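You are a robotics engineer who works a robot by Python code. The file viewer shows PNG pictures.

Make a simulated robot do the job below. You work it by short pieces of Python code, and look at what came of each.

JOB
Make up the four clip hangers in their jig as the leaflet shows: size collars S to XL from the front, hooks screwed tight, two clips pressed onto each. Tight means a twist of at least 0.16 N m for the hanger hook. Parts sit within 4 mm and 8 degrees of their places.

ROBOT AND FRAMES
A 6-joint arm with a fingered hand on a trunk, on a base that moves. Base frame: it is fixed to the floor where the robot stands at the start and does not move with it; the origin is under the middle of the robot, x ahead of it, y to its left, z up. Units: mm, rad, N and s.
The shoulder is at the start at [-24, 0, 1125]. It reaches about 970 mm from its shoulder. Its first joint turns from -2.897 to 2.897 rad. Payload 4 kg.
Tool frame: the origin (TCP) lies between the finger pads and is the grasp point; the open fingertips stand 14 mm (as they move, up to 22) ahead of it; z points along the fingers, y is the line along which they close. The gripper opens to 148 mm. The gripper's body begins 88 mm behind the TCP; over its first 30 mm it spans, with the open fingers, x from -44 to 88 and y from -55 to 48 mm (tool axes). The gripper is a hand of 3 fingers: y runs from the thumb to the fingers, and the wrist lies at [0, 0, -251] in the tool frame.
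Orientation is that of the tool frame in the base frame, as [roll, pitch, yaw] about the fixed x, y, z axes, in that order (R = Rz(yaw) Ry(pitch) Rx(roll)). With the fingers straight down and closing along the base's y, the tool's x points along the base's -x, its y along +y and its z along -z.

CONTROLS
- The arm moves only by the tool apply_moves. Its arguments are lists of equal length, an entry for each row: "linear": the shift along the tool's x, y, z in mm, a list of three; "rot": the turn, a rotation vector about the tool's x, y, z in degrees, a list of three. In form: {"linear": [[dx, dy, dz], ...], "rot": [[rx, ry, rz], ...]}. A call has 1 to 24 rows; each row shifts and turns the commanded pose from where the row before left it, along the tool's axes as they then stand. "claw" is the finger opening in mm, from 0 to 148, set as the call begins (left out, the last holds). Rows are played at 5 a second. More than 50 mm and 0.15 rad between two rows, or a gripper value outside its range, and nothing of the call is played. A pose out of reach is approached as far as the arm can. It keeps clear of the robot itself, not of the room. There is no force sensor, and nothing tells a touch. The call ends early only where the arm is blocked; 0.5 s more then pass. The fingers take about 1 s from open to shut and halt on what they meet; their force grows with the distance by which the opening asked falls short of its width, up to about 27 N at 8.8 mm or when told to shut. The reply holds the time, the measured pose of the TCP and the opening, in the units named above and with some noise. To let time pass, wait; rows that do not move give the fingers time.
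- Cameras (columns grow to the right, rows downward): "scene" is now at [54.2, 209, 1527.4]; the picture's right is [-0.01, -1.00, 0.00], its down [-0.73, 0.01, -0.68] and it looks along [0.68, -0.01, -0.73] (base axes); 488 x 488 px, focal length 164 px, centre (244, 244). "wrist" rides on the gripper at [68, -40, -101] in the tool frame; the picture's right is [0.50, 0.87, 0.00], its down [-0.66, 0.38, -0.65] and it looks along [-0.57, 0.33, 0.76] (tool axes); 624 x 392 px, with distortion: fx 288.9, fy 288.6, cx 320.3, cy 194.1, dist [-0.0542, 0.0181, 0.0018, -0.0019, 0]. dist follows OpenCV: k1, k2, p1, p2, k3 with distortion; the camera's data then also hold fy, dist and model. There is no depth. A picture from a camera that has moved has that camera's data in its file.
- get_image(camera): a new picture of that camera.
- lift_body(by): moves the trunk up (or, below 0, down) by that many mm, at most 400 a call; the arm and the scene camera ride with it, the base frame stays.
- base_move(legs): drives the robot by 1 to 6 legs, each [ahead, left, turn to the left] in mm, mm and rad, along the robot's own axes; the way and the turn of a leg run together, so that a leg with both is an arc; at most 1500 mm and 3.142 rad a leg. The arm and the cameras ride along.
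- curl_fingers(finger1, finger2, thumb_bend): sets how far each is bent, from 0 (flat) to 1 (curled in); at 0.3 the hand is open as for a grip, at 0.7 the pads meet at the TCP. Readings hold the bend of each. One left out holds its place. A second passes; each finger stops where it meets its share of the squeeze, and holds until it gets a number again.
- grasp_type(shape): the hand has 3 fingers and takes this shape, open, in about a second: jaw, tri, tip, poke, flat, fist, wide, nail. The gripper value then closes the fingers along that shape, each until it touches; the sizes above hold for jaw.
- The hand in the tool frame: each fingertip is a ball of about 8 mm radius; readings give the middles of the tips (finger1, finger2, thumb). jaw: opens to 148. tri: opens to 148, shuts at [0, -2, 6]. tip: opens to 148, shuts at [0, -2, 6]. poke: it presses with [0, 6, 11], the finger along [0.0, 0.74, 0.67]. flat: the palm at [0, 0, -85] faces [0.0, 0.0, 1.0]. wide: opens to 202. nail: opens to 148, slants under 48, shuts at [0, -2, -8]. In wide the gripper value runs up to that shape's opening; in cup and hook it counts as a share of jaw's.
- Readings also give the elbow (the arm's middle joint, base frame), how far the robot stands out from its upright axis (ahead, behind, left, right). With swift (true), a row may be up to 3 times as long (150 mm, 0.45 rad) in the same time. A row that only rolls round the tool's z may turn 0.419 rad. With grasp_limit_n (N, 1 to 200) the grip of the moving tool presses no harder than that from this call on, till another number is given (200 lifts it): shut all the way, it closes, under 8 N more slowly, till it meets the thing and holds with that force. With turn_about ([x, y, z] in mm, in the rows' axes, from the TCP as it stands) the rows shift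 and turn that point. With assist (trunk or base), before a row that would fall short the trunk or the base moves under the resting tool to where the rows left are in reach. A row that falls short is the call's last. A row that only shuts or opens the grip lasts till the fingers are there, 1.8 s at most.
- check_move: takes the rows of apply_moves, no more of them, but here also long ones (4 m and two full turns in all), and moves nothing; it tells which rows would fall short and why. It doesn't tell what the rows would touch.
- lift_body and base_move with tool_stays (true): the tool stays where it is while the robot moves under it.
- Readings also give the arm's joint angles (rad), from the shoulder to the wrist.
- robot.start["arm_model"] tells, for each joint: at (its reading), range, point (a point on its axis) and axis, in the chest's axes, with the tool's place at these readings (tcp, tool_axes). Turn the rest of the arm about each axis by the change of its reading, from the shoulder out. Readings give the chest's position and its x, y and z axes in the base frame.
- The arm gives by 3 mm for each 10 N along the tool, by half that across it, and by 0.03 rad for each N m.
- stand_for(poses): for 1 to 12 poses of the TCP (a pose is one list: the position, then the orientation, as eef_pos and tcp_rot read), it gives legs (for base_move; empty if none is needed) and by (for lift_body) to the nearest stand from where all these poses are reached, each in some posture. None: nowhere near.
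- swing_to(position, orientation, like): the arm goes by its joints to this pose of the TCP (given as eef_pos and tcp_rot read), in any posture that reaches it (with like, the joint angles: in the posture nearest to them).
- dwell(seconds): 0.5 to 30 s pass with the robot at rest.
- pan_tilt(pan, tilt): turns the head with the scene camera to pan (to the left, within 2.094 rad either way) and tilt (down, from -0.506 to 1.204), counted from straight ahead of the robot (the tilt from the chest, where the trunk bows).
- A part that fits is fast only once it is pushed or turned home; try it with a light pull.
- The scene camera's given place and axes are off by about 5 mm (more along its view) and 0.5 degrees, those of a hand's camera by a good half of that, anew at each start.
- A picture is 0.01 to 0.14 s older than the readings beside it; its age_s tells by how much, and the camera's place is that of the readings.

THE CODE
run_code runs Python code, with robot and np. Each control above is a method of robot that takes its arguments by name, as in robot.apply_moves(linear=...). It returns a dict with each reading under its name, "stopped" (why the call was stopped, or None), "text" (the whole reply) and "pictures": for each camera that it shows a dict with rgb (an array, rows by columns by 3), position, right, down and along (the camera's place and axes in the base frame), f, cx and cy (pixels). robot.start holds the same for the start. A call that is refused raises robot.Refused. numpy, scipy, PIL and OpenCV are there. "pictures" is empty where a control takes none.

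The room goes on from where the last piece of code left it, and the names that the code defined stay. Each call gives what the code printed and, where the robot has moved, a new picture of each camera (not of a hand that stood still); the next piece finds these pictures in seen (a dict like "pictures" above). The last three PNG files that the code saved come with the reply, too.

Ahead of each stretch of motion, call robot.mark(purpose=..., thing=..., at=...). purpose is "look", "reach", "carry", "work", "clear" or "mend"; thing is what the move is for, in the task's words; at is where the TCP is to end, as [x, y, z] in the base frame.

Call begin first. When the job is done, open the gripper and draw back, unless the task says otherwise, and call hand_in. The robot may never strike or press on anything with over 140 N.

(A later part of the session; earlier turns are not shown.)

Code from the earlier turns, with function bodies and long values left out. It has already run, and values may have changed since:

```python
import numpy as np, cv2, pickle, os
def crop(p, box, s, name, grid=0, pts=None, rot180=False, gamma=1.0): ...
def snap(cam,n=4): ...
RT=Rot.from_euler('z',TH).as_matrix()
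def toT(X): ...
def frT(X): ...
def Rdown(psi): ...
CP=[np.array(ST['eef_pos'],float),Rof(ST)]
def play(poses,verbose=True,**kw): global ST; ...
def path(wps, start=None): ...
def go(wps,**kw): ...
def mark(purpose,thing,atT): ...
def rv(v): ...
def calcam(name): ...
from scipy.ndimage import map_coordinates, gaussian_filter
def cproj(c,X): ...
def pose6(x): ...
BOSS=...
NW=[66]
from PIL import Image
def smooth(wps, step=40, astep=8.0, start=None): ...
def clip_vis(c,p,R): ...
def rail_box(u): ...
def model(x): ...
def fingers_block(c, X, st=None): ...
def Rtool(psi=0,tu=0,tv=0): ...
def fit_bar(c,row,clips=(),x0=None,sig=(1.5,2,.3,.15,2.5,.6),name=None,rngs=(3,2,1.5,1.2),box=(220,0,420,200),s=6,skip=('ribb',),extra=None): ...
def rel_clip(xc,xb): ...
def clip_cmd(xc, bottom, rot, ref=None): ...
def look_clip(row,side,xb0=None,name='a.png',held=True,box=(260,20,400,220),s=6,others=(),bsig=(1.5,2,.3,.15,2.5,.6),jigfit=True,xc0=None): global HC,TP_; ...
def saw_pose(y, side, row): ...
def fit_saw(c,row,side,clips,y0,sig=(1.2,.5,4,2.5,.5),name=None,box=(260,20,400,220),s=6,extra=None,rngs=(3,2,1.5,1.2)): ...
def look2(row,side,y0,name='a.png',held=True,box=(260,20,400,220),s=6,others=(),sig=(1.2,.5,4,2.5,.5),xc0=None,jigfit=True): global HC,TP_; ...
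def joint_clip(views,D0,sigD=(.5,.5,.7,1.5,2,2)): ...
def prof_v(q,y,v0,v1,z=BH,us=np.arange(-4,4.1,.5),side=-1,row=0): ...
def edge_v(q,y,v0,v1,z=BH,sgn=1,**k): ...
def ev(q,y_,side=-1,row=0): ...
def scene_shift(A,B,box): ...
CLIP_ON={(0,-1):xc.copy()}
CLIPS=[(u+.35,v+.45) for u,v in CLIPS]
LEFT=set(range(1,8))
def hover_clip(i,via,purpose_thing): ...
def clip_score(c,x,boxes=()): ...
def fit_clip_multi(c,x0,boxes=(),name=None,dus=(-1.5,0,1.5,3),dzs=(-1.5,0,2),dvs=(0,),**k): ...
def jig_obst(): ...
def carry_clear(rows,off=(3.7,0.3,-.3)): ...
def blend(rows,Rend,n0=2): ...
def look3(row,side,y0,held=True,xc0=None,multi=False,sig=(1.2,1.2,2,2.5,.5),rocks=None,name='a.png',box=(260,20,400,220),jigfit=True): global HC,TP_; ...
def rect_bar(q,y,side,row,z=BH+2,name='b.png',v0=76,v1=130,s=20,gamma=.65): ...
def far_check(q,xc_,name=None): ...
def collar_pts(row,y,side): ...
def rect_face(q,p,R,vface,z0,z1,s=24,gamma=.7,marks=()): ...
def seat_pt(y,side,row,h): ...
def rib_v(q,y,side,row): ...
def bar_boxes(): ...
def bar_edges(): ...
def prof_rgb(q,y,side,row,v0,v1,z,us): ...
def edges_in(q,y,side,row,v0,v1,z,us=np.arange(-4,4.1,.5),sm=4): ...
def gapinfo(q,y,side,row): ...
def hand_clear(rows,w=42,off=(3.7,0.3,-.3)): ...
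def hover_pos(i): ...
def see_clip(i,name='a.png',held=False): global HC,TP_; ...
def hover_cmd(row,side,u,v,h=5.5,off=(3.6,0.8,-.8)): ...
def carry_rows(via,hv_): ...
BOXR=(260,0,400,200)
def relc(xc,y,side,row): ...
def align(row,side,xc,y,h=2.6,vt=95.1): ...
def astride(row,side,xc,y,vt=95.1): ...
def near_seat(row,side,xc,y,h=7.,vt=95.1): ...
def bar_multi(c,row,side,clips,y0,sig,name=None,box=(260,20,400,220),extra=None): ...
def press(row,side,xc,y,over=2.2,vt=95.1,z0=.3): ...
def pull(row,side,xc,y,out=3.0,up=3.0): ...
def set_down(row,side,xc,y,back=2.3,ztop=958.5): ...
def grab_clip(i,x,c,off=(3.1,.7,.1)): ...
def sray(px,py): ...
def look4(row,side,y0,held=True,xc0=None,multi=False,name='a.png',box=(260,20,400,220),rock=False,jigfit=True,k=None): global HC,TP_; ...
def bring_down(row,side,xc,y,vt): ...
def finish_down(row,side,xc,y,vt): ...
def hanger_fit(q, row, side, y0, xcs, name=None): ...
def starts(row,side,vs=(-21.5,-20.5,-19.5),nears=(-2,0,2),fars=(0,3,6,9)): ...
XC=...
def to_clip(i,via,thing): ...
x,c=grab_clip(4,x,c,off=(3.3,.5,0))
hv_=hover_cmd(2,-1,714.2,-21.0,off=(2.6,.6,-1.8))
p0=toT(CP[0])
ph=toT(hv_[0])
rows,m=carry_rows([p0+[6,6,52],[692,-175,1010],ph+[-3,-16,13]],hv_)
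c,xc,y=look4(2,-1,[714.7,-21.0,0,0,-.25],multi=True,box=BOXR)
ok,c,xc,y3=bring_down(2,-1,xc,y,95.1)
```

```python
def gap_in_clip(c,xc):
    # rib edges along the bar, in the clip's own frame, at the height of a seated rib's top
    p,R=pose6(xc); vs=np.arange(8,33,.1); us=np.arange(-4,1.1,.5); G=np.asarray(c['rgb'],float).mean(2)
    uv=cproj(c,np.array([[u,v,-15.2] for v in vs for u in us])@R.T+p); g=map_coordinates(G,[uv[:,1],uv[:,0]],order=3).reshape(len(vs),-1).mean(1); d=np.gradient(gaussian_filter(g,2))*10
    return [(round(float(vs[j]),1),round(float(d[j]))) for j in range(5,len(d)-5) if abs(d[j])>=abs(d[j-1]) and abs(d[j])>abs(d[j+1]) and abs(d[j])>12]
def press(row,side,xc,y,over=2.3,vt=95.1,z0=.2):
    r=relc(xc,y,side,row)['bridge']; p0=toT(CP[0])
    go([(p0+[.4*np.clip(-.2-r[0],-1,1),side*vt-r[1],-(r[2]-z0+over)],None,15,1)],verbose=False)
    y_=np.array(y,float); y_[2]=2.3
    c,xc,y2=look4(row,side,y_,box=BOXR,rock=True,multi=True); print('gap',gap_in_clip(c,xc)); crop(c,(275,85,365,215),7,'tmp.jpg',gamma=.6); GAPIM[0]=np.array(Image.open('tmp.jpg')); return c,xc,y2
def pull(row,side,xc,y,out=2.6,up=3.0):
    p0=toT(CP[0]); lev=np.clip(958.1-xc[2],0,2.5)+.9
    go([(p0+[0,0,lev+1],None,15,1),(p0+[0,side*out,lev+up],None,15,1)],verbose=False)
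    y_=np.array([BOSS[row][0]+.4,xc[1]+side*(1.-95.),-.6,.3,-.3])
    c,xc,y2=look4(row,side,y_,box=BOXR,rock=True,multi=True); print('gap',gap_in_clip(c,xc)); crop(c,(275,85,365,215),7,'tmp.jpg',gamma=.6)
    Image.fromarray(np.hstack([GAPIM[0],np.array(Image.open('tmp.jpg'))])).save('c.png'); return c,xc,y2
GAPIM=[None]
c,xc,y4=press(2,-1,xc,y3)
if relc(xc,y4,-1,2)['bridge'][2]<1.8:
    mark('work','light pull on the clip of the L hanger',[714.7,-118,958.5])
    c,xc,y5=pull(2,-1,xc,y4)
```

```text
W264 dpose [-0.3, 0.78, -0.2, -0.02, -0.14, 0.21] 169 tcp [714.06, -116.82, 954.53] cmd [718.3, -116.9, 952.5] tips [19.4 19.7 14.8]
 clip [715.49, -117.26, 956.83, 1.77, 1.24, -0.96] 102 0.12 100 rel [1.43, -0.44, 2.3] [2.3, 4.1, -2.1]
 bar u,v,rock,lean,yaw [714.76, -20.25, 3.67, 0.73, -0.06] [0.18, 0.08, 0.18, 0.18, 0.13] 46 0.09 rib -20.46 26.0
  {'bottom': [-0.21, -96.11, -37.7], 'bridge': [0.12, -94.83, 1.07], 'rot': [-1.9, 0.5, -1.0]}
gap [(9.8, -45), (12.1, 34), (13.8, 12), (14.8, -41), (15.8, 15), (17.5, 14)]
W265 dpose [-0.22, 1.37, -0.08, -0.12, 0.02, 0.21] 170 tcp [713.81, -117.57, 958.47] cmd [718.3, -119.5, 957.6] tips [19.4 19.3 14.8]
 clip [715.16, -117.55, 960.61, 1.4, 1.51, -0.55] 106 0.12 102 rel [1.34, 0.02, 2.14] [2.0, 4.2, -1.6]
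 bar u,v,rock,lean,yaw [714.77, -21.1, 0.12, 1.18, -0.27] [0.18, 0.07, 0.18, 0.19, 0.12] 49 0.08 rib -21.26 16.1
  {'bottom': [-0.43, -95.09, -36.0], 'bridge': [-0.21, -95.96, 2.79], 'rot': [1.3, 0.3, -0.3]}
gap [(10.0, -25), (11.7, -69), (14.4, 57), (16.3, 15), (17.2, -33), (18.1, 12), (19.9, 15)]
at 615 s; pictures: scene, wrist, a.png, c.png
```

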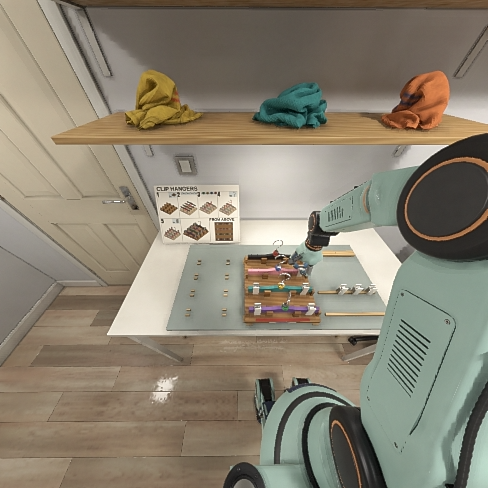

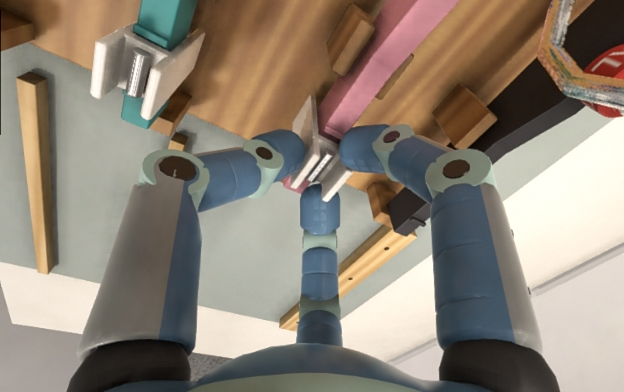

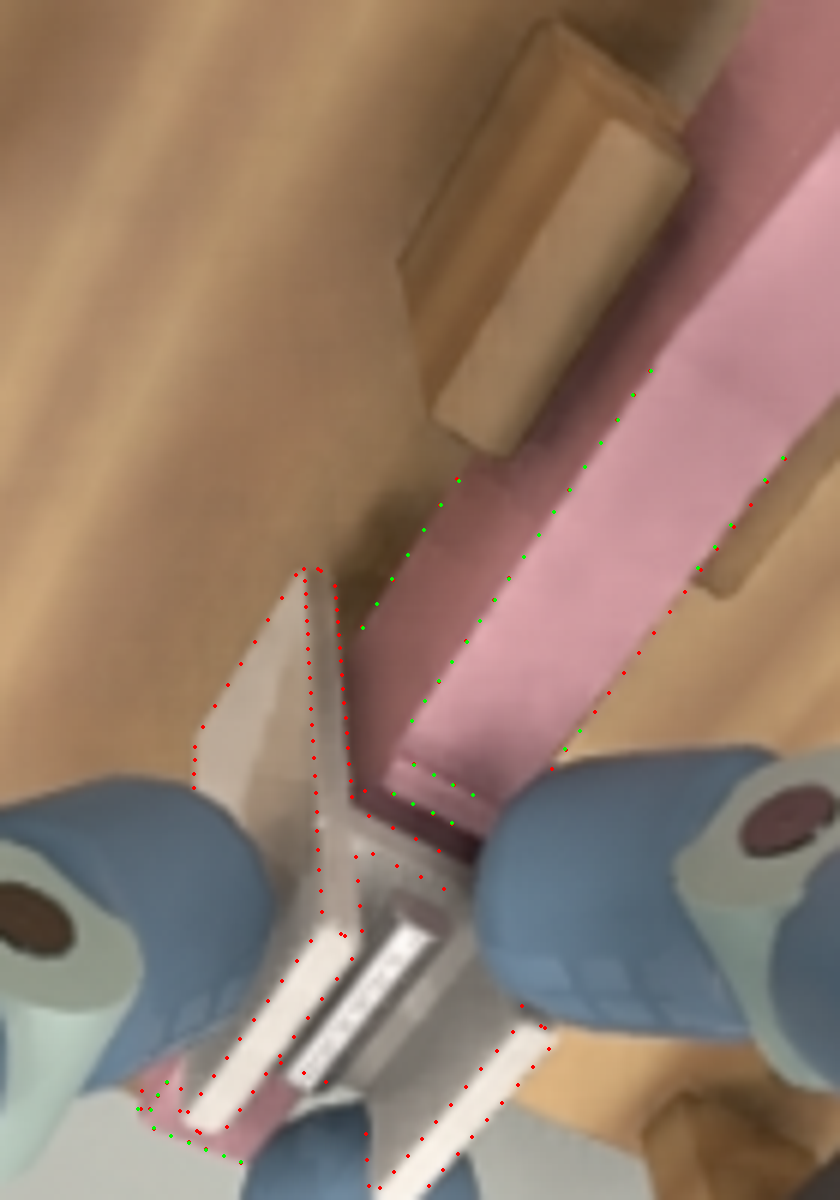

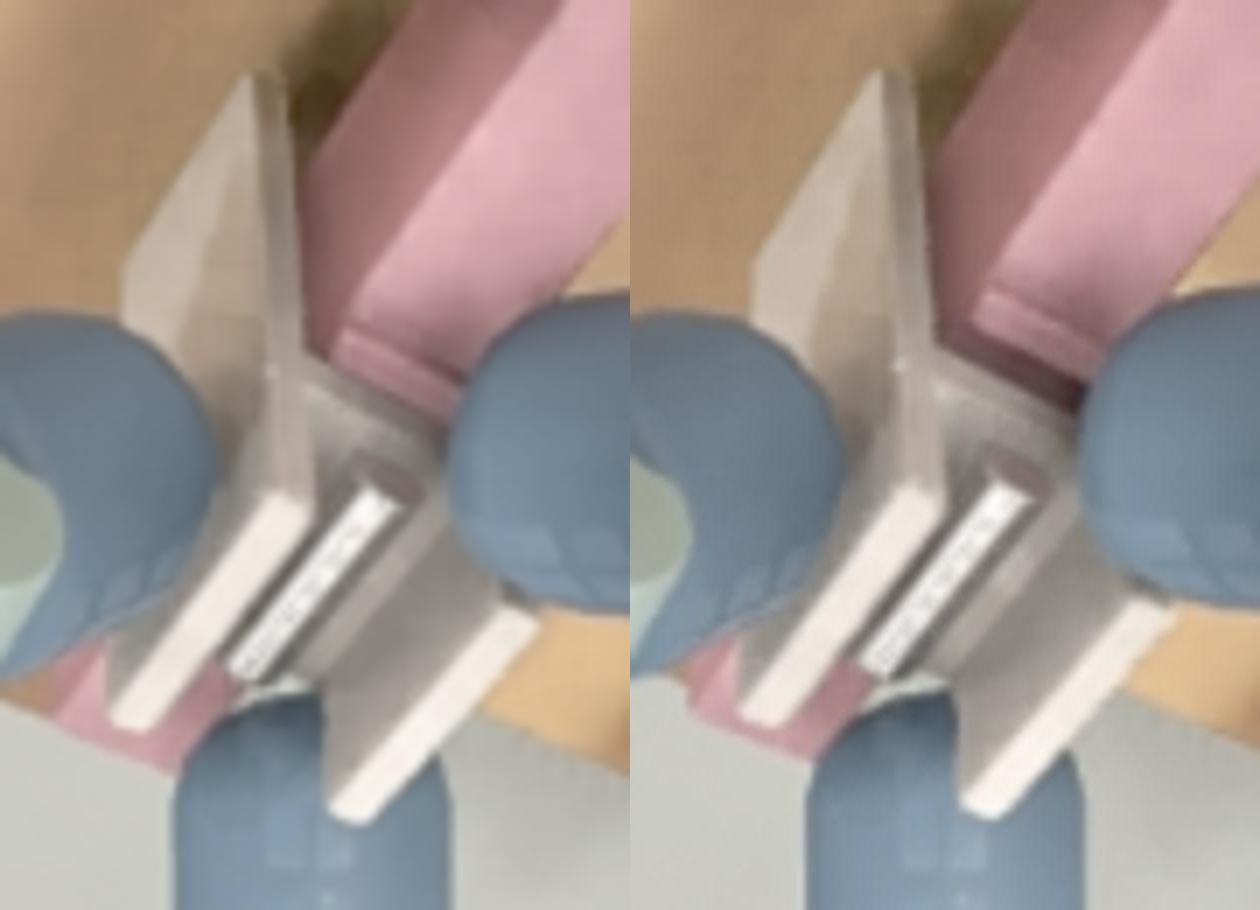

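```python
for q,row,side,xx in (('W213',0,-1,[556.32,-114.03,957.95,.5,.89,.28]),('W215',0,-1,[555.76,-114.24,958.05,.38,.32,-.41]),('W227',0,1,[555.65,73.99,959.29,.81,.4,1.14]),('W232',0,1,[556.08,73.4,957.69,.12,.55,2.]),('W243',1,-1,[634.78,-116.18,957.12,2.39,.3,-.81]),('W244',1,-1,[634.75,-116.71,960.32,1.51,-.52,-.72]),('W254',1,1,XC['W254']),('W255',1,1,XC['W255'])):
    print(q,gap_in_clip(calcam(q),np.array(xx)))
mark('work','press the clip of the L hanger home again',[714.3,-115.5,955])
p0=toT(CP[0]); R1=RT@rv([-.9,-.6,0])@RT.T@CP[1]
go([(p0+[-.2,2.6,8.0],R1,10,1)],verbose=False)
c,xc,y=look4(2,-1,[714.8,-21.1,0,.8,-.25],box=BOXR,multi=True)
def touch(row,side,xc,y,over=.4,vt=95.0,z0=.2):
    r=relc(xc,y,side,row)['bridge']; p0=toT(CP[0]); e=(c['tp'][2]-p0[2]); back=np.clip(1.4-e,0,1.)
    go([(p0+[.4*np.clip(-.2-r[0],-1,1),side*vt-r[1],-(r[2]-z0+over+back)],None,15,1)],verbose=False)
    y_=np.array(y,float); y_[2]=.5
    cc,xc,y2=look4(row,side,y_,box=BOXR,rock=True,multi=True); print('gap',gap_in_clip(cc,xc)); return cc,xc,y2
c,xc,y4=touch(2,-1,xc,y)
```

```text
W213 [(9.8, -36), (11.6, -53), (12.5, 33), (15.1, -23)]
W215 [(9.0, 12), (10.0, -52), (11.7, -58), (12.6, 53), (15.2, -41), (16.2, 28)]
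W227 [(9.1, 27), (9.9, -37), (11.7, -97), (12.7, 53), (15.4, -27), (30.7, -41)]
W232 [(9.1, 24), (10.0, -48), (11.8, -67), (12.7, 49), (15.3, -30), (30.9, -39)]
W243 [(9.7, -49), (11.6, -43), (12.4, 42), (15.0, -33)]
W244 [(9.9, -49), (11.7, -53), (12.5, 45), (15.1, -40), (16.2, 14)]
W254 [(10.0, -38), (11.7, -68), (12.5, 43), (15.2, -22), (30.8, -30)]
W255 [(9.9, -31), (11.7, -58), (12.5, 34), (15.2, -22), (30.7, -24)]
W266 dpose [-1.15, 0.57, -0.45, -0.01, 0.0, 0.16] 183 tcp [712.81, -116.04, 966.17] cmd [718.1, -116.9, 965.6] tips [19.6 19.3 16.1]
 clip [713.84, -115.87, 968.24, -0.23, 0.22, 0.02] 108 0.15 99 rel [1.02, 0.17, 2.07] [1.3, 3.4, -1.0]
 bar u,v,rock,lean,yaw [714.69, -20.93, 0.0, 1.12, -0.66] [0.21, 0.04, 0.02, 0.21, 0.14] 45 0.19 rib -20.9 34.1
  {'bottom': [0.08, -95.17, -28.47], 'bridge': [-0.53, -95.02, 10.33], 'rot': [-0.2, -0.9, 0.7]}
W267 dpose [-0.47, 0.91, -0.62, -0.07, -0.16, 0.02] 174 tcp [713.7, -116.05, 955.48] cmd [718.3, -116.9, 954.2] tips [19.6 19.5 16.1]
 clip [714.91, -116.24, 957.68, 0.98, 0.39, 0.98] 103 0.14 101 rel [1.21, -0.19, 2.2] [2.5, 3.7, -0.0]
 bar u,v,rock,lean,yaw [714.32, -20.29, 0.48, 0.85, 0.04] [0.16, 0.08, 0.19, 0.18, 0.11] 51 0.11 rib -20.23 58.3
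  {'bottom': [0.32, -95.11, -38.73], 'bridge': [0.02, -95.45, 0.07], 'rot': [0.5, -0.5, 0.9]}
gap [(9.9, -46), (11.6, -39), (12.5, 73), (15.2, -42), (17.9, 17), (19.5, 16)]
at 617 s; pictures: scene, wrist, a.png
```

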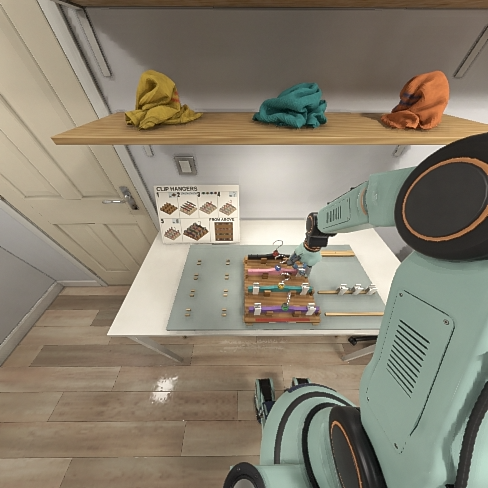

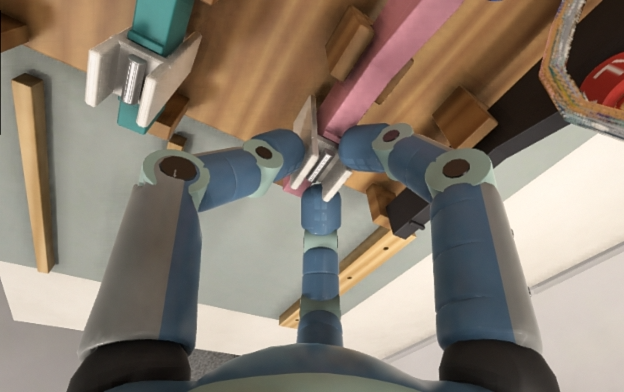

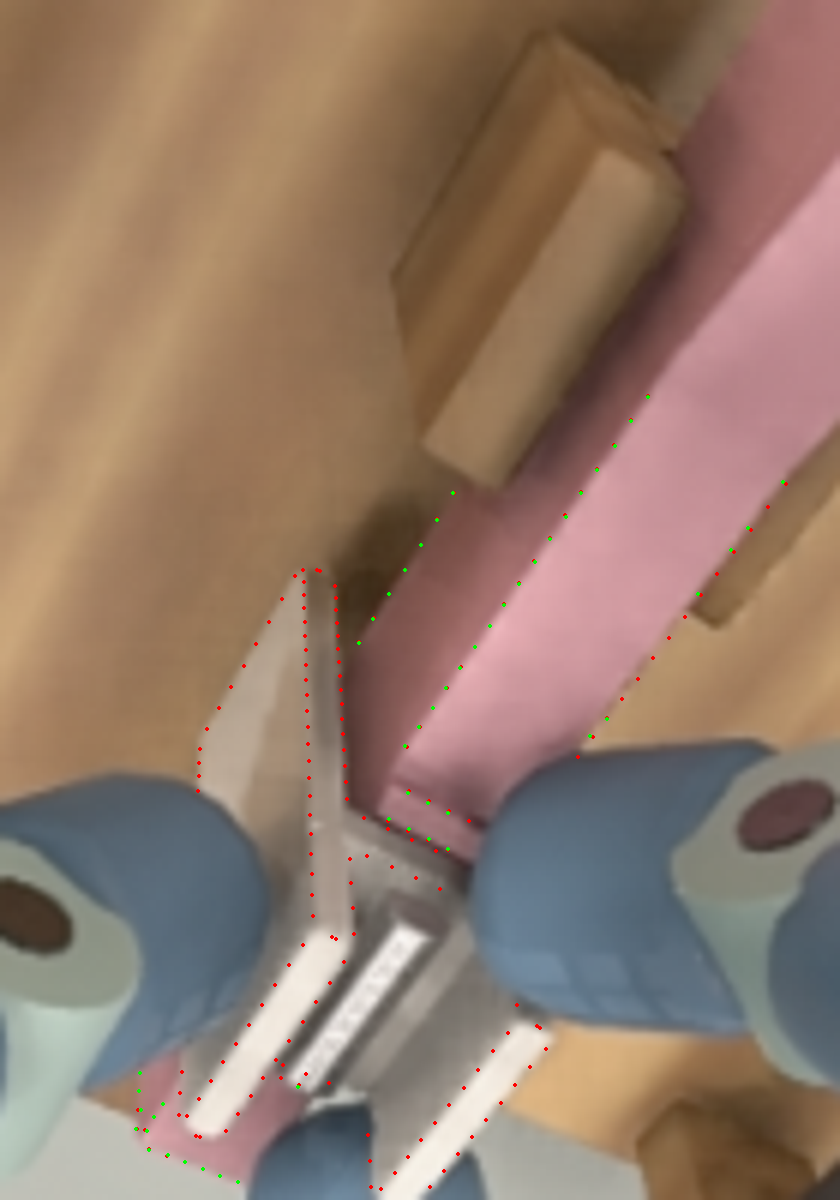

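```python
crop(c,(275,85,365,215),7,'tmp.jpg',gamma=.6); GAPIM[0]=np.array(Image.open('tmp.jpg'))
mark('work','light pull on the clip of the L hanger',[713.7,-118,958.5])
c,xc,y5=pull(2,-1,xc,y4,out=3.0,up=3.3)
```

```text
W268 dpose [-1.64, 0.57, 0.3, -0.03, 0.12, 0.08] 180 tcp [713.4, -118.09, 959.23] cmd [718.3, -119.9, 958.9] tips [19.7 19.4 16.1]
 clip [714.1, -117.51, 960.99, 3.05, -0.12, 0.79] 105 0.2 103 rel [0.7, 0.58, 1.76] [4.4, 2.9, -0.4]
 bar u,v,rock,lean,yaw [716.15, -23.23, 0.62, 1.02, -0.76] [0.16, 0.08, 0.19, 0.19, 0.11] 53 0.13 rib -22.64 52.8
  {'bottom': [-0.57, -91.42, -35.3], 'bridge': [-1.3, -93.07, 3.46], 'rot': [2.4, -1.1, 1.6]}
gap [(9.7, -48), (11.5, -37), (12.3, 66), (15.0, -49), (16.1, 22), (18.0, 15), (19.1, 17)]
at 618 s; pictures: scene, wrist, a.png, c.png
```

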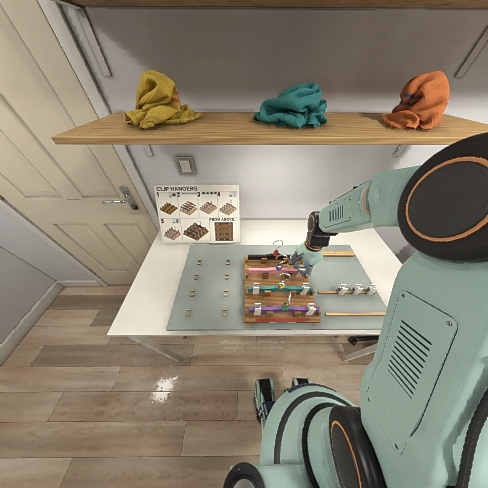

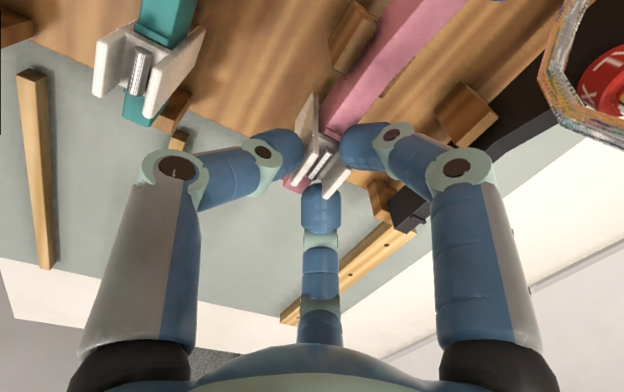

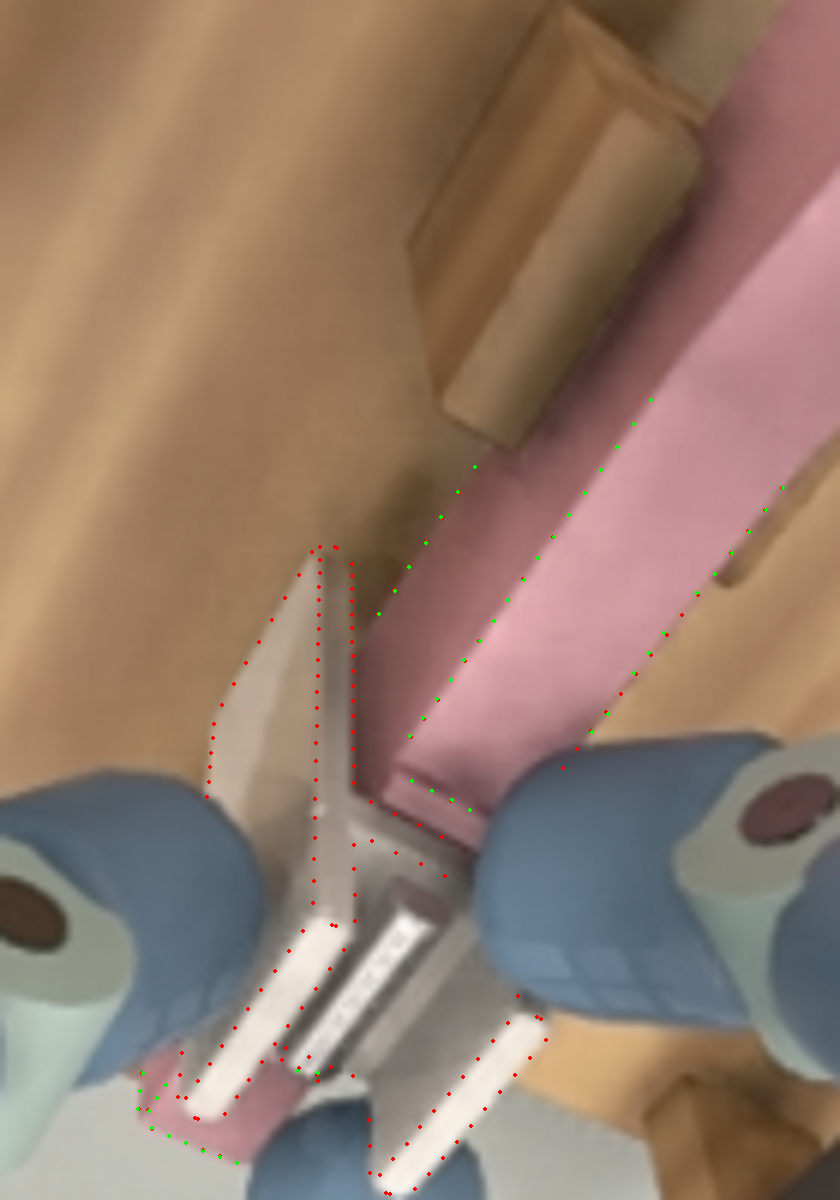

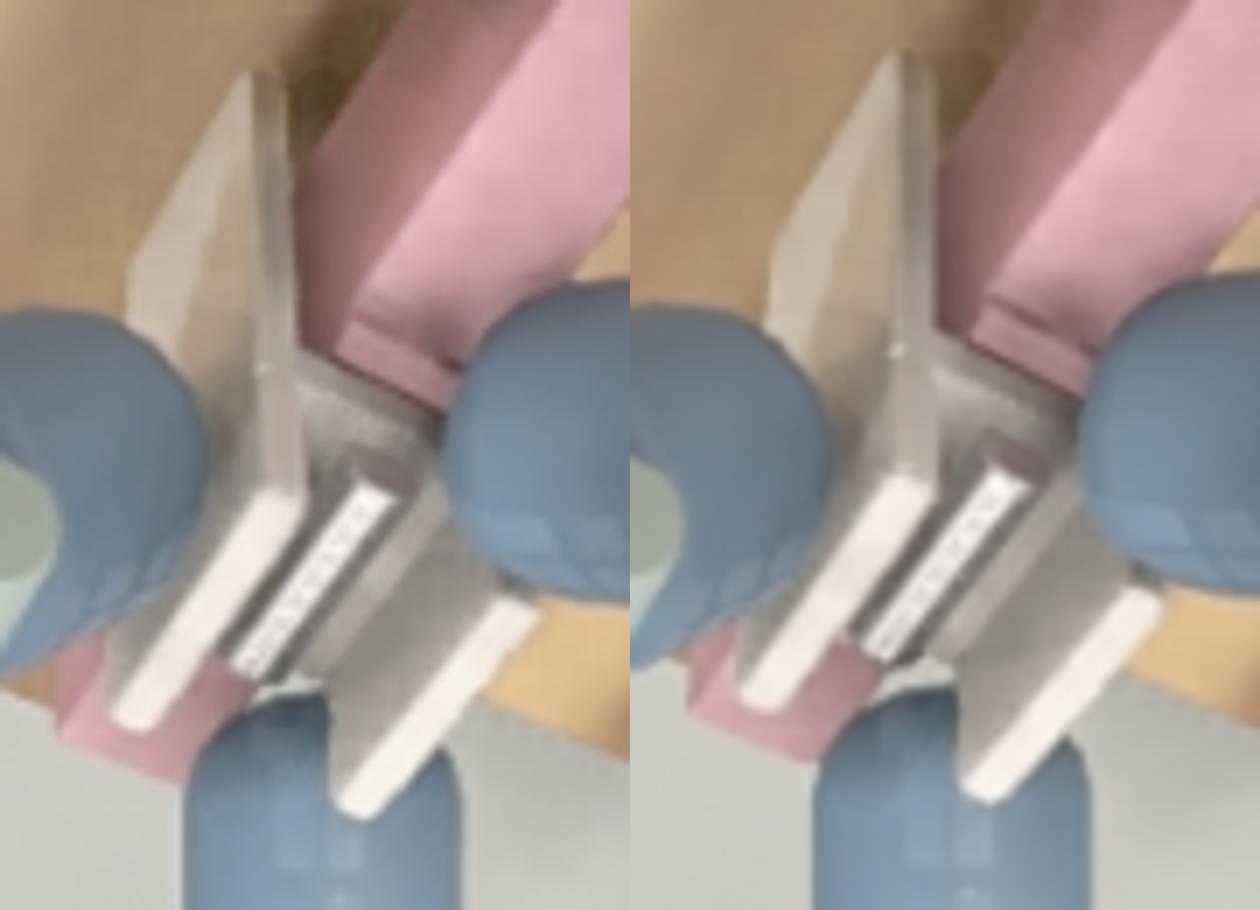

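```python
mark('clear','first clip of the L hanger',[713.7,-116.5,982])
def set_down(row,side,xc,y,back=1.8,ztop=958.2):
    p0=toT(CP[0]); dz=min(0,ztop-xc[2])-.6
    go([(p0+[0,-side*back,dz*.3],None,15,1),(p0+[0,-side*back,dz],None,15,1)],verbose=False)
    go([(toT(CP[0]),None,10,1)],claw=42,verbose=False)
    y_=np.array([BOSS[row][0],xc[1]-side*95.4,0,.3,-.3])
    c,xc,y2=look4(row,side,y_,box=BOXR,held=False,xc0=np.r_[xc[0],xc[1]-side*.5,958.1,0,0,xc[5]],multi=True); CLIP_ON[(row,side)]=xc.copy(); print('gap',gap_in_clip(c,xc))
    S=snap('scene',8); crop(S,(235,240,345,330),11,'b.png',gamma=.9); return c,xc,y2
c,xc,y6=set_down(2,-1,xc,y5)
```

```text
W269 dpose [-0.94, 0.25, -0.03, -0.02, -0.06, 0.14] 166 tcp [713.32, -118.1, 956.41] cmd [718.3, -118.1, 955.5] tips [29.1 28.7 28.8]
 clip [714.67, -116.82, 957.94, 0.69, 0.22, 0.04] 133 0.21 122 rel [1.35, 1.28, 1.53] [4.4, 2.9, -0.4]
 bar u,v,rock,lean,yaw [714.86, -20.88, 0.0, 0.65, -0.35] [0.14, 0.04, 0.02, 0.18, 0.07] 69 0.13 rib -20.91 70.6
  {'bottom': [0.32, -95.26, -38.75], 'bridge': [0.04, -95.73, 0.05], 'rot': [0.7, -0.4, 0.4]}
gap [(10.1, -46), (11.7, -47), (12.6, 91), (15.3, -65), (16.3, 58), (18.0, 14)]
at 620 s; pictures: scene, wrist, a.png, b.png
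```

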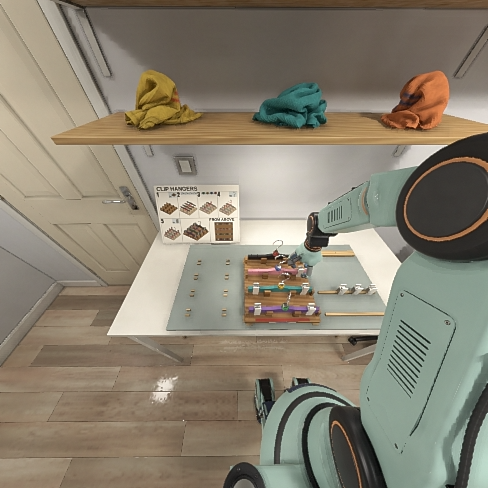

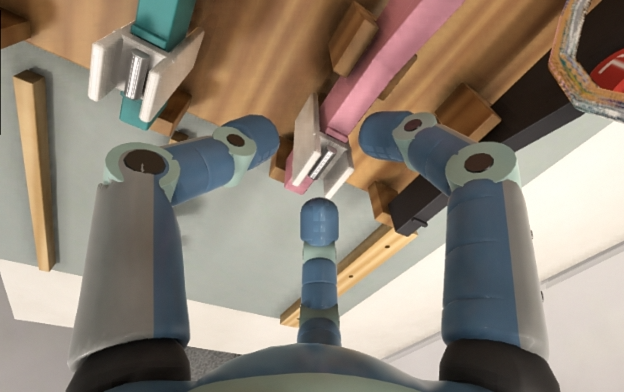

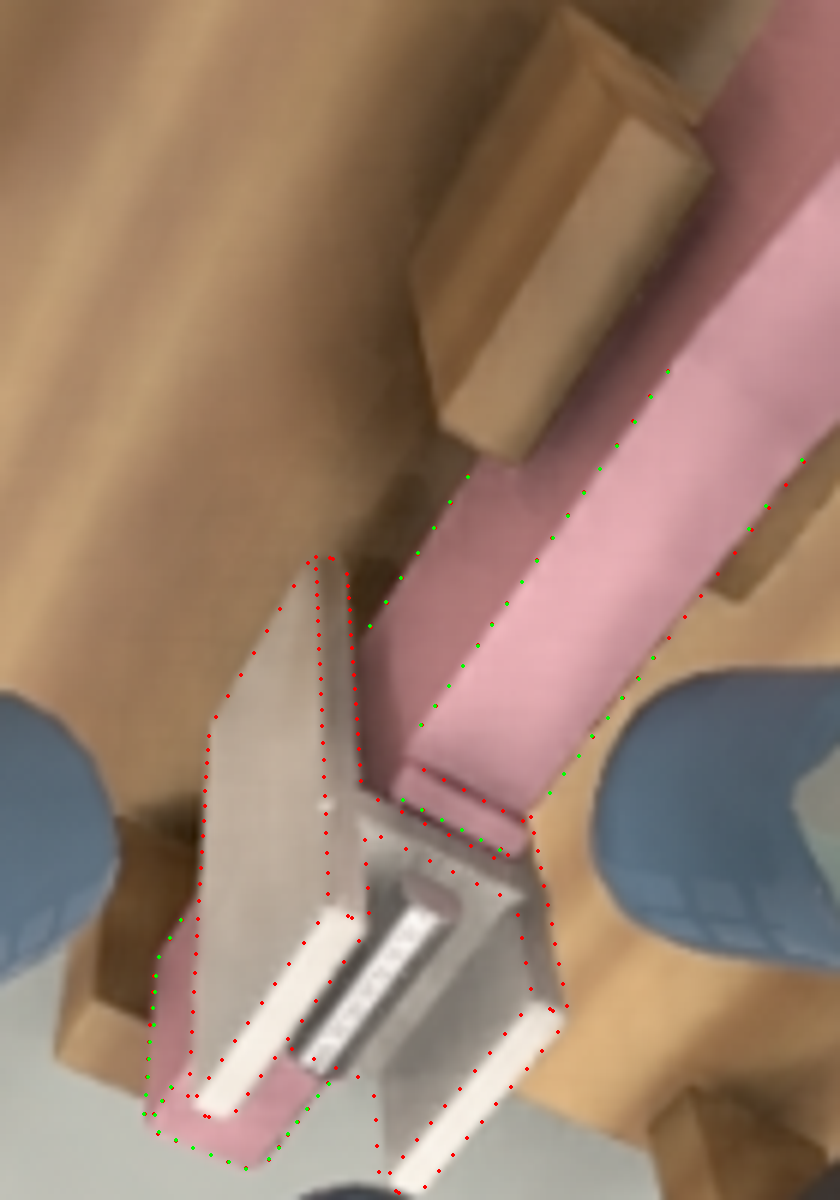

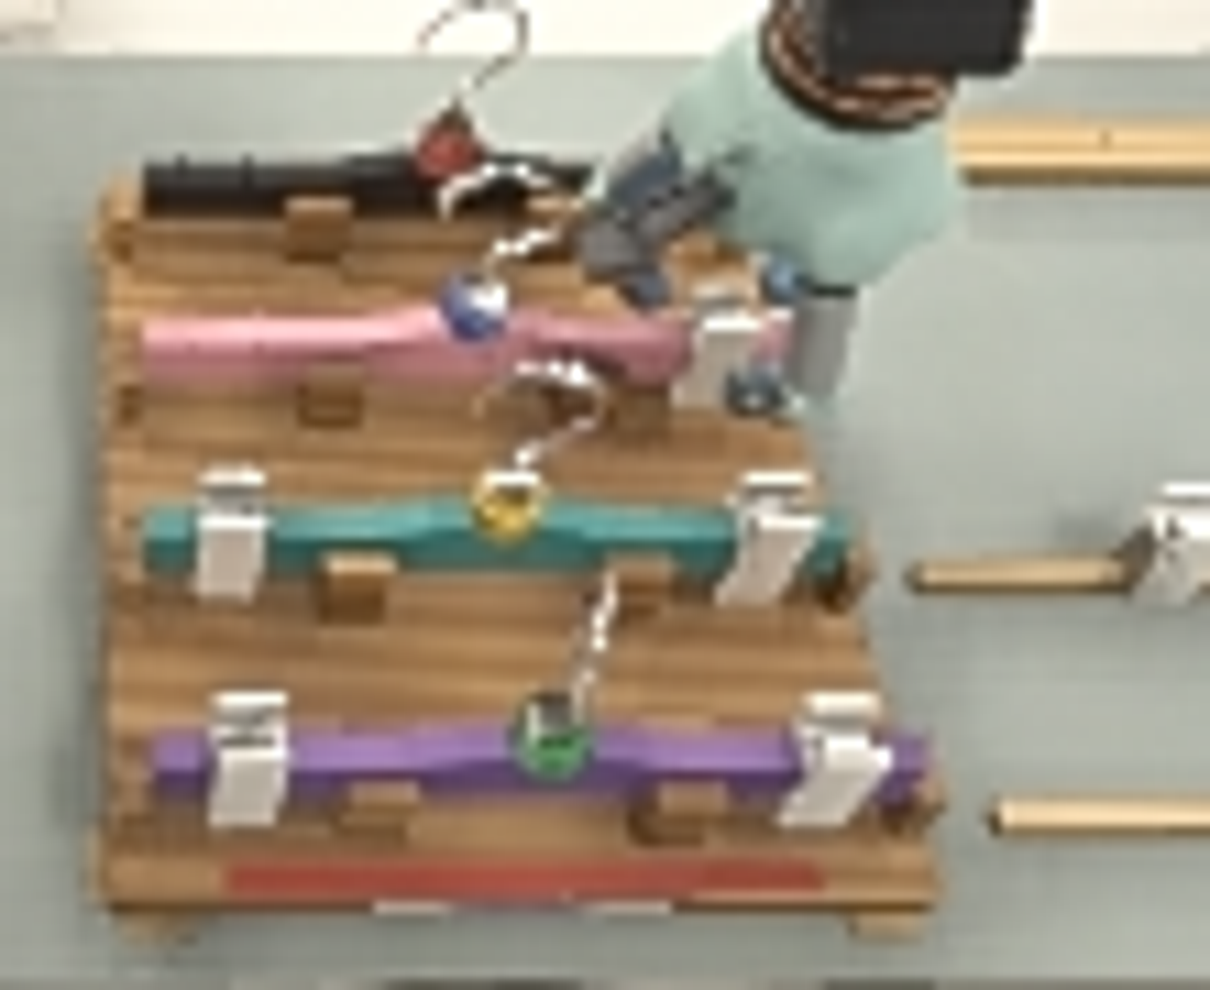

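```python
REL=np.array([-3.0,.1,.3])
x,c=to_clip(5,[[708,-150,998],[670,-235,990]],'second clip for the L hanger')
assert np.abs(x[:2]-c['tp'][:2]).max()<7
def grab_clip(i,x,c,off=(3.5,-.3,-.3)):
    p1=np.r_[x[:2],928.2]-REL+off; p0=toT(CP[0])
    go([(np.r_[p1[:2],p0[2]-10],0,20),(p1,0,20)],claw=38,verbose=False)
    x,c=see_clip(i,name=None); e=x[:3]-c['tp']-REL
    if e[0]>1.4 or e[0]<-1.8 or abs(e[1])>2 or e[2]>.9 or e[2]<-1.8:
        go([(toT(CP[0])+.7*e,0,20)],verbose=False); print('nudged',np.round(e,1))
    go([(toT(CP[0]),None,10,1)],claw=16,grasp_limit_n=12,verbose=False)
    LEFT.discard(i); return see_clip(i,held=True)
x,c=grab_clip(5,x,c)
hv_=hover_cmd(2,1,715.3,-21.2,off=(3.2,.8,-1.8)); p0=toT(CP[0]); ph=toT(hv_[0])
rows,m=carry_rows([p0+[2,10,52],[664,-190,1050],[674,-110,1104],[680,-50,1117],[686,10,1115],[706,62,1082],ph+[-1,-1,45],ph+[0,0,22]],hv_)
```

```text
[[21, 34, 60, 86, 99, 99, 99], [4, 13, 25, 41, 43, 20, 12]]
W270 clip [644.18, -281.26, 927.63, 0.25, 0.37, -0.49] 160 0.17 tcp [645.37, -280.03, 948.5] cmd [650.3, -280.8, 949.0] rel [-1.18, -1.24, -20.87] tips [28.9 28.7 28.8]
W271 clip [644.17, -281.76, 928.77, 0.47, 0.27, -1.1] 154 0.18 tcp [647.02, -281.6, 928.42] cmd [650.7, -281.7, 927.6] rel [-2.85, -0.16, 0.34] tips [25.1 26.1 26.4]
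W272 clip [646.92, -282.0, 929.71, 0.35, 1.94, -3.32] 123 0.2 tcp [646.98, -281.6, 928.65] cmd [650.7, -281.7, 927.6] rel [-0.06, -0.4, 1.06] tips [17.7 19.  15.7]
clearances (clip-hooks, clip-boxes, hand-hooks, hand-boxes)
[[99, 99, 99, 99, 99, 99, 74, 50, 34, 31, 31, 38, 51, 61, 63], [36, 38, 51, 70, 62, 62, 73, 91, 91, 90, 86, 81, 52, 12, 3], [99, 99, 99, 99, 99, 96, 84, 72, 66, 63, 59, 55, 45, 34, 31], [13, 25, 59, 91, 90, 96, 99, 99, 99, 99, 99, 99, 86, 53, 44]]
at 623 s; pictures: scene, wrist, a.png
```

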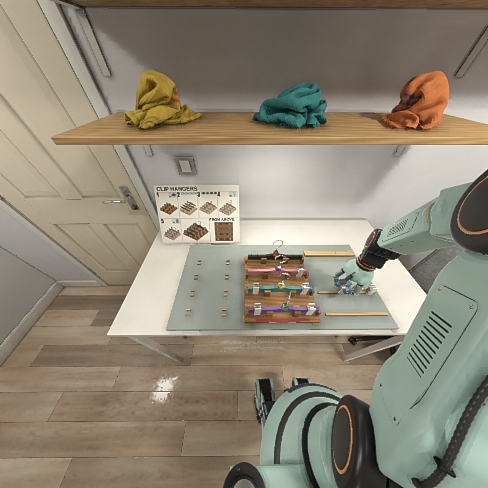

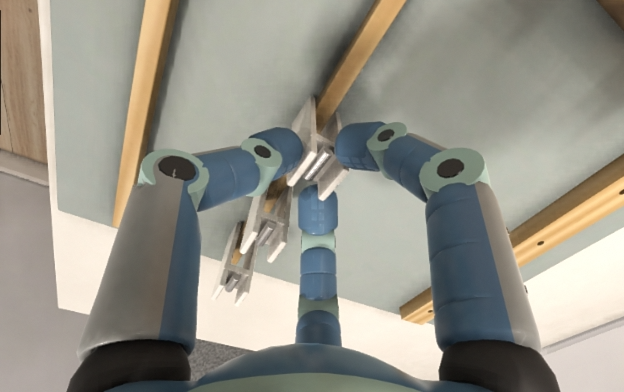

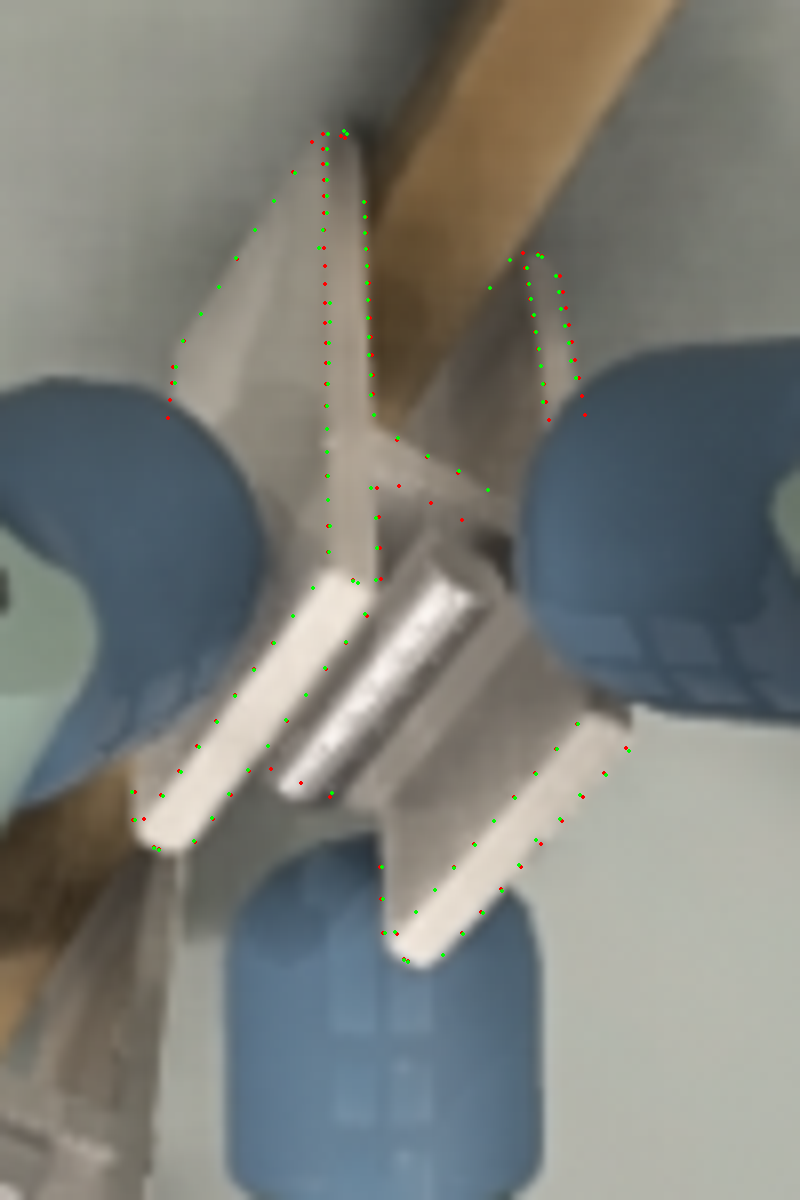

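```python
assert m[:,0].min()>=20 and m[:-1,1].min()>=9
mark('carry','clip to the left seat of the L hanger',[714.5,74,957])
play(rows,verbose=False)
c,xc,y=look4(2,1,[714.8,-21.5,0,0.4,-.35],multi=True,box=BOXR)
print(far_check('W%d'%NW[0],CLIP_ON[(2,-1)]))
```

```text
W273 dpose [-1.28, -0.68, 0.44, -0.06, 0.16, 0.14] 427 tcp [714.32, 74.6, 1000.08] cmd [718.6, 75.0, 999.3] tips [18.3 20.4 15.1]
 clip [715.82, 74.49, 1002.08, 0.46, 0.48, 0.96] 131 0.15 113 rel [1.5, -0.11, 1.99] [0.5, 2.5, -1.8]
 bar u,v,rock,lean,yaw [714.75, -21.51, -0.0, 0.46, -0.47] [0.09, 0.04, 0.02, 0.18, 0.04] 78 0.11 rib -21.5 39.9
  {'bottom': [-0.44, 96.45, 5.38], 'bridge': [-0.42, 96.14, 44.17], 'rot': [0.5, 0.0, 1.4]}
([714.15, -116.82, 965.94, 0.7, -0.01, 0.04], 9)
at 627 s; pictures: scene, wrist, a.png
```

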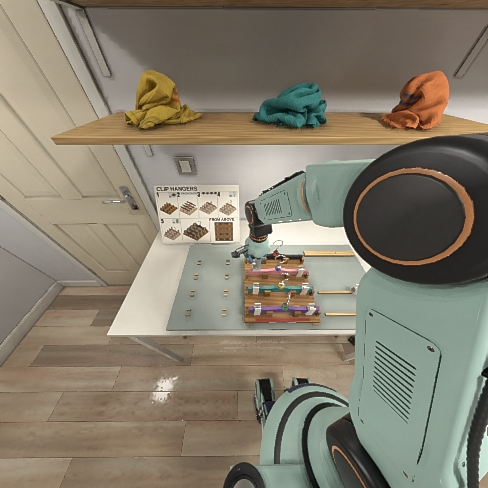

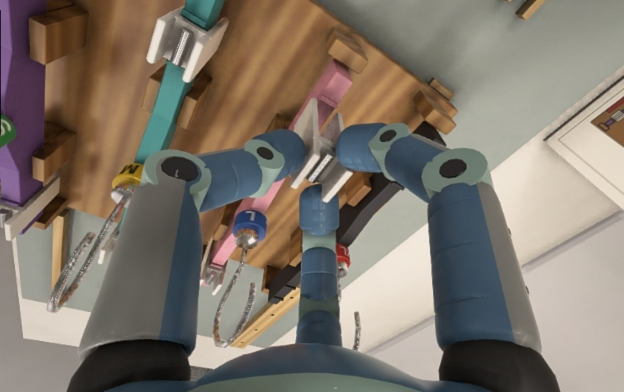

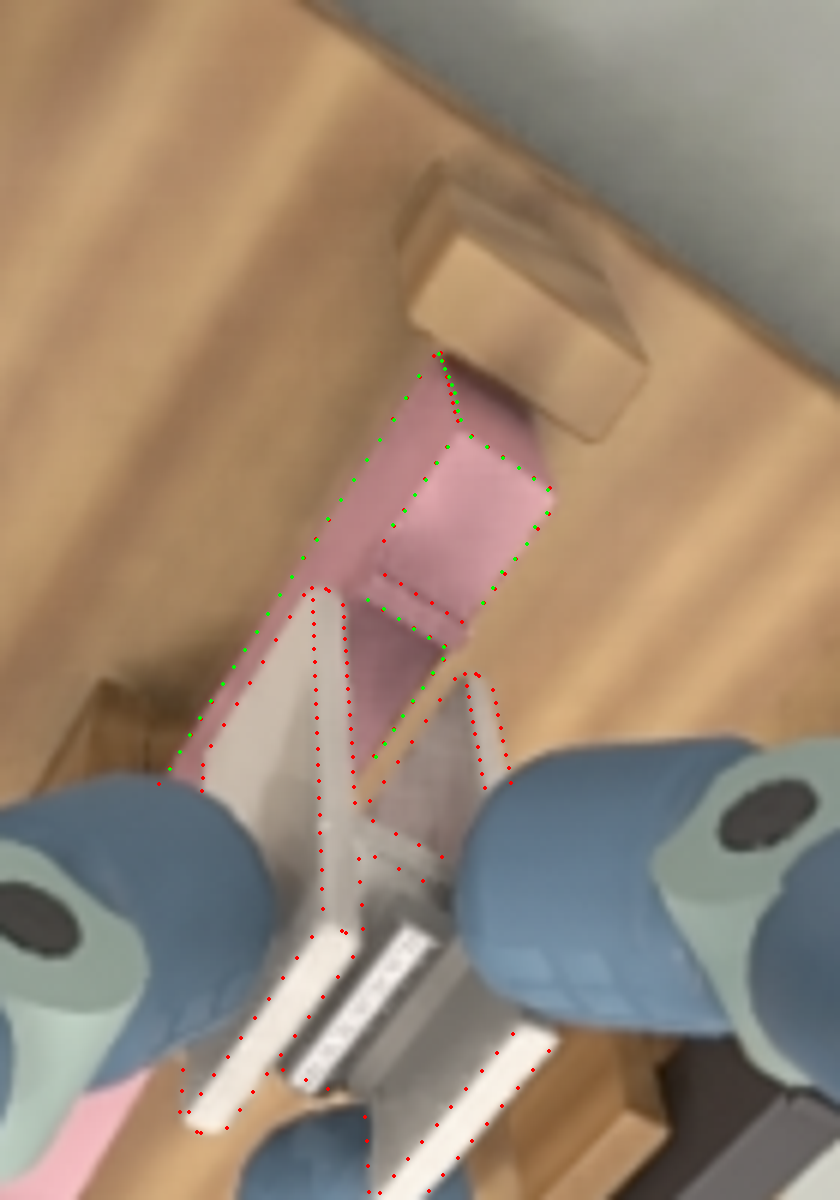

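```python
ok,c,xc,y3=bring_down(2,1,xc,y,94.8)
print(far_check('W%d'%NW[0],CLIP_ON[(2,-1)],name='b.png'))
```

```text
W274 dpose [-1.1, 0.3, 0.48, 0.04, 0.13, 0.15] 415 tcp [714.52, 72.82, 999.17] cmd [718.5, 73.5, 997.1] tips [18.3 20.4 15.6]
 clip [715.76, 72.66, 1001.09, 0.05, -0.33, -0.08] 132 0.14 113 rel [1.24, -0.17, 1.92] [0.5, 2.3, -1.9]
 bar u,v,rock,lean,yaw [714.78, -21.5, -0.0, 0.44, -0.46] [0.08, 0.04, 0.02, 0.18, 0.04] 82 0.1 rib -21.51 35.4
  {'bottom': [0.31, 94.21, 4.4], 'bridge': [-0.2, 94.18, 43.19], 'rot': [0.0, -0.8, 0.4]}
W275 dpose [-1.36, 0.17, -0.32, -0.02, 0.09, 0.12] 437 tcp [714.57, 73.97, 989.0] cmd [718.3, 74.1, 987.2] tips [18.3 20.4 15.6]
 clip [715.74, 73.9, 991.13, -0.02, -0.0, -0.33] 121 0.18 100 rel [1.17, -0.07, 2.13] [0.4, 2.5, -2.2]
 bar u,v,rock,lean,yaw [714.75, -21.59, -0.0, 0.48, -0.48] [0.1, 0.04, 0.02, 0.22, 0.04] 63 0.12 rib -21.6 39.5
  {'bottom': [0.02, 95.48, -5.58], 'bridge': [-0.31, 95.49, 33.22], 'rot': [-0.0, -0.5, 0.2]}
v change -0.09
W276 dpose [-1.66, -0.2, 0.59, -0.0, 0.1, 0.08] 382 tcp [714.74, 73.85, 962.77] cmd [718.3, 73.4, 961.0] tips [18.3 20.3 15.6]
 clip [715.6, 73.6, 964.77, 0.59, -0.46, -0.41] 95 0.12 90 rel [0.87, -0.26, 1.99] [1.1, 2.1, -2.3]
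 bar u,v,rock,lean,yaw [714.6, -21.65, 0.0, 0.81, -0.61] [0.11, 0.04, 0.02, 0.21, 0.05] 69 0.16 rib -21.69 28.2
  {'bottom': [0.52, 95.83, -31.91], 'bridge': [-0.34, 95.43, 6.88], 'rot': [0.6, -1.3, 0.2]}
v change -0.06
([714.14, -116.82, 957.96, 0.69, 0.24, 0.04], 4)
at 630 s; pictures: scene, wrist, a.png, b.png
```

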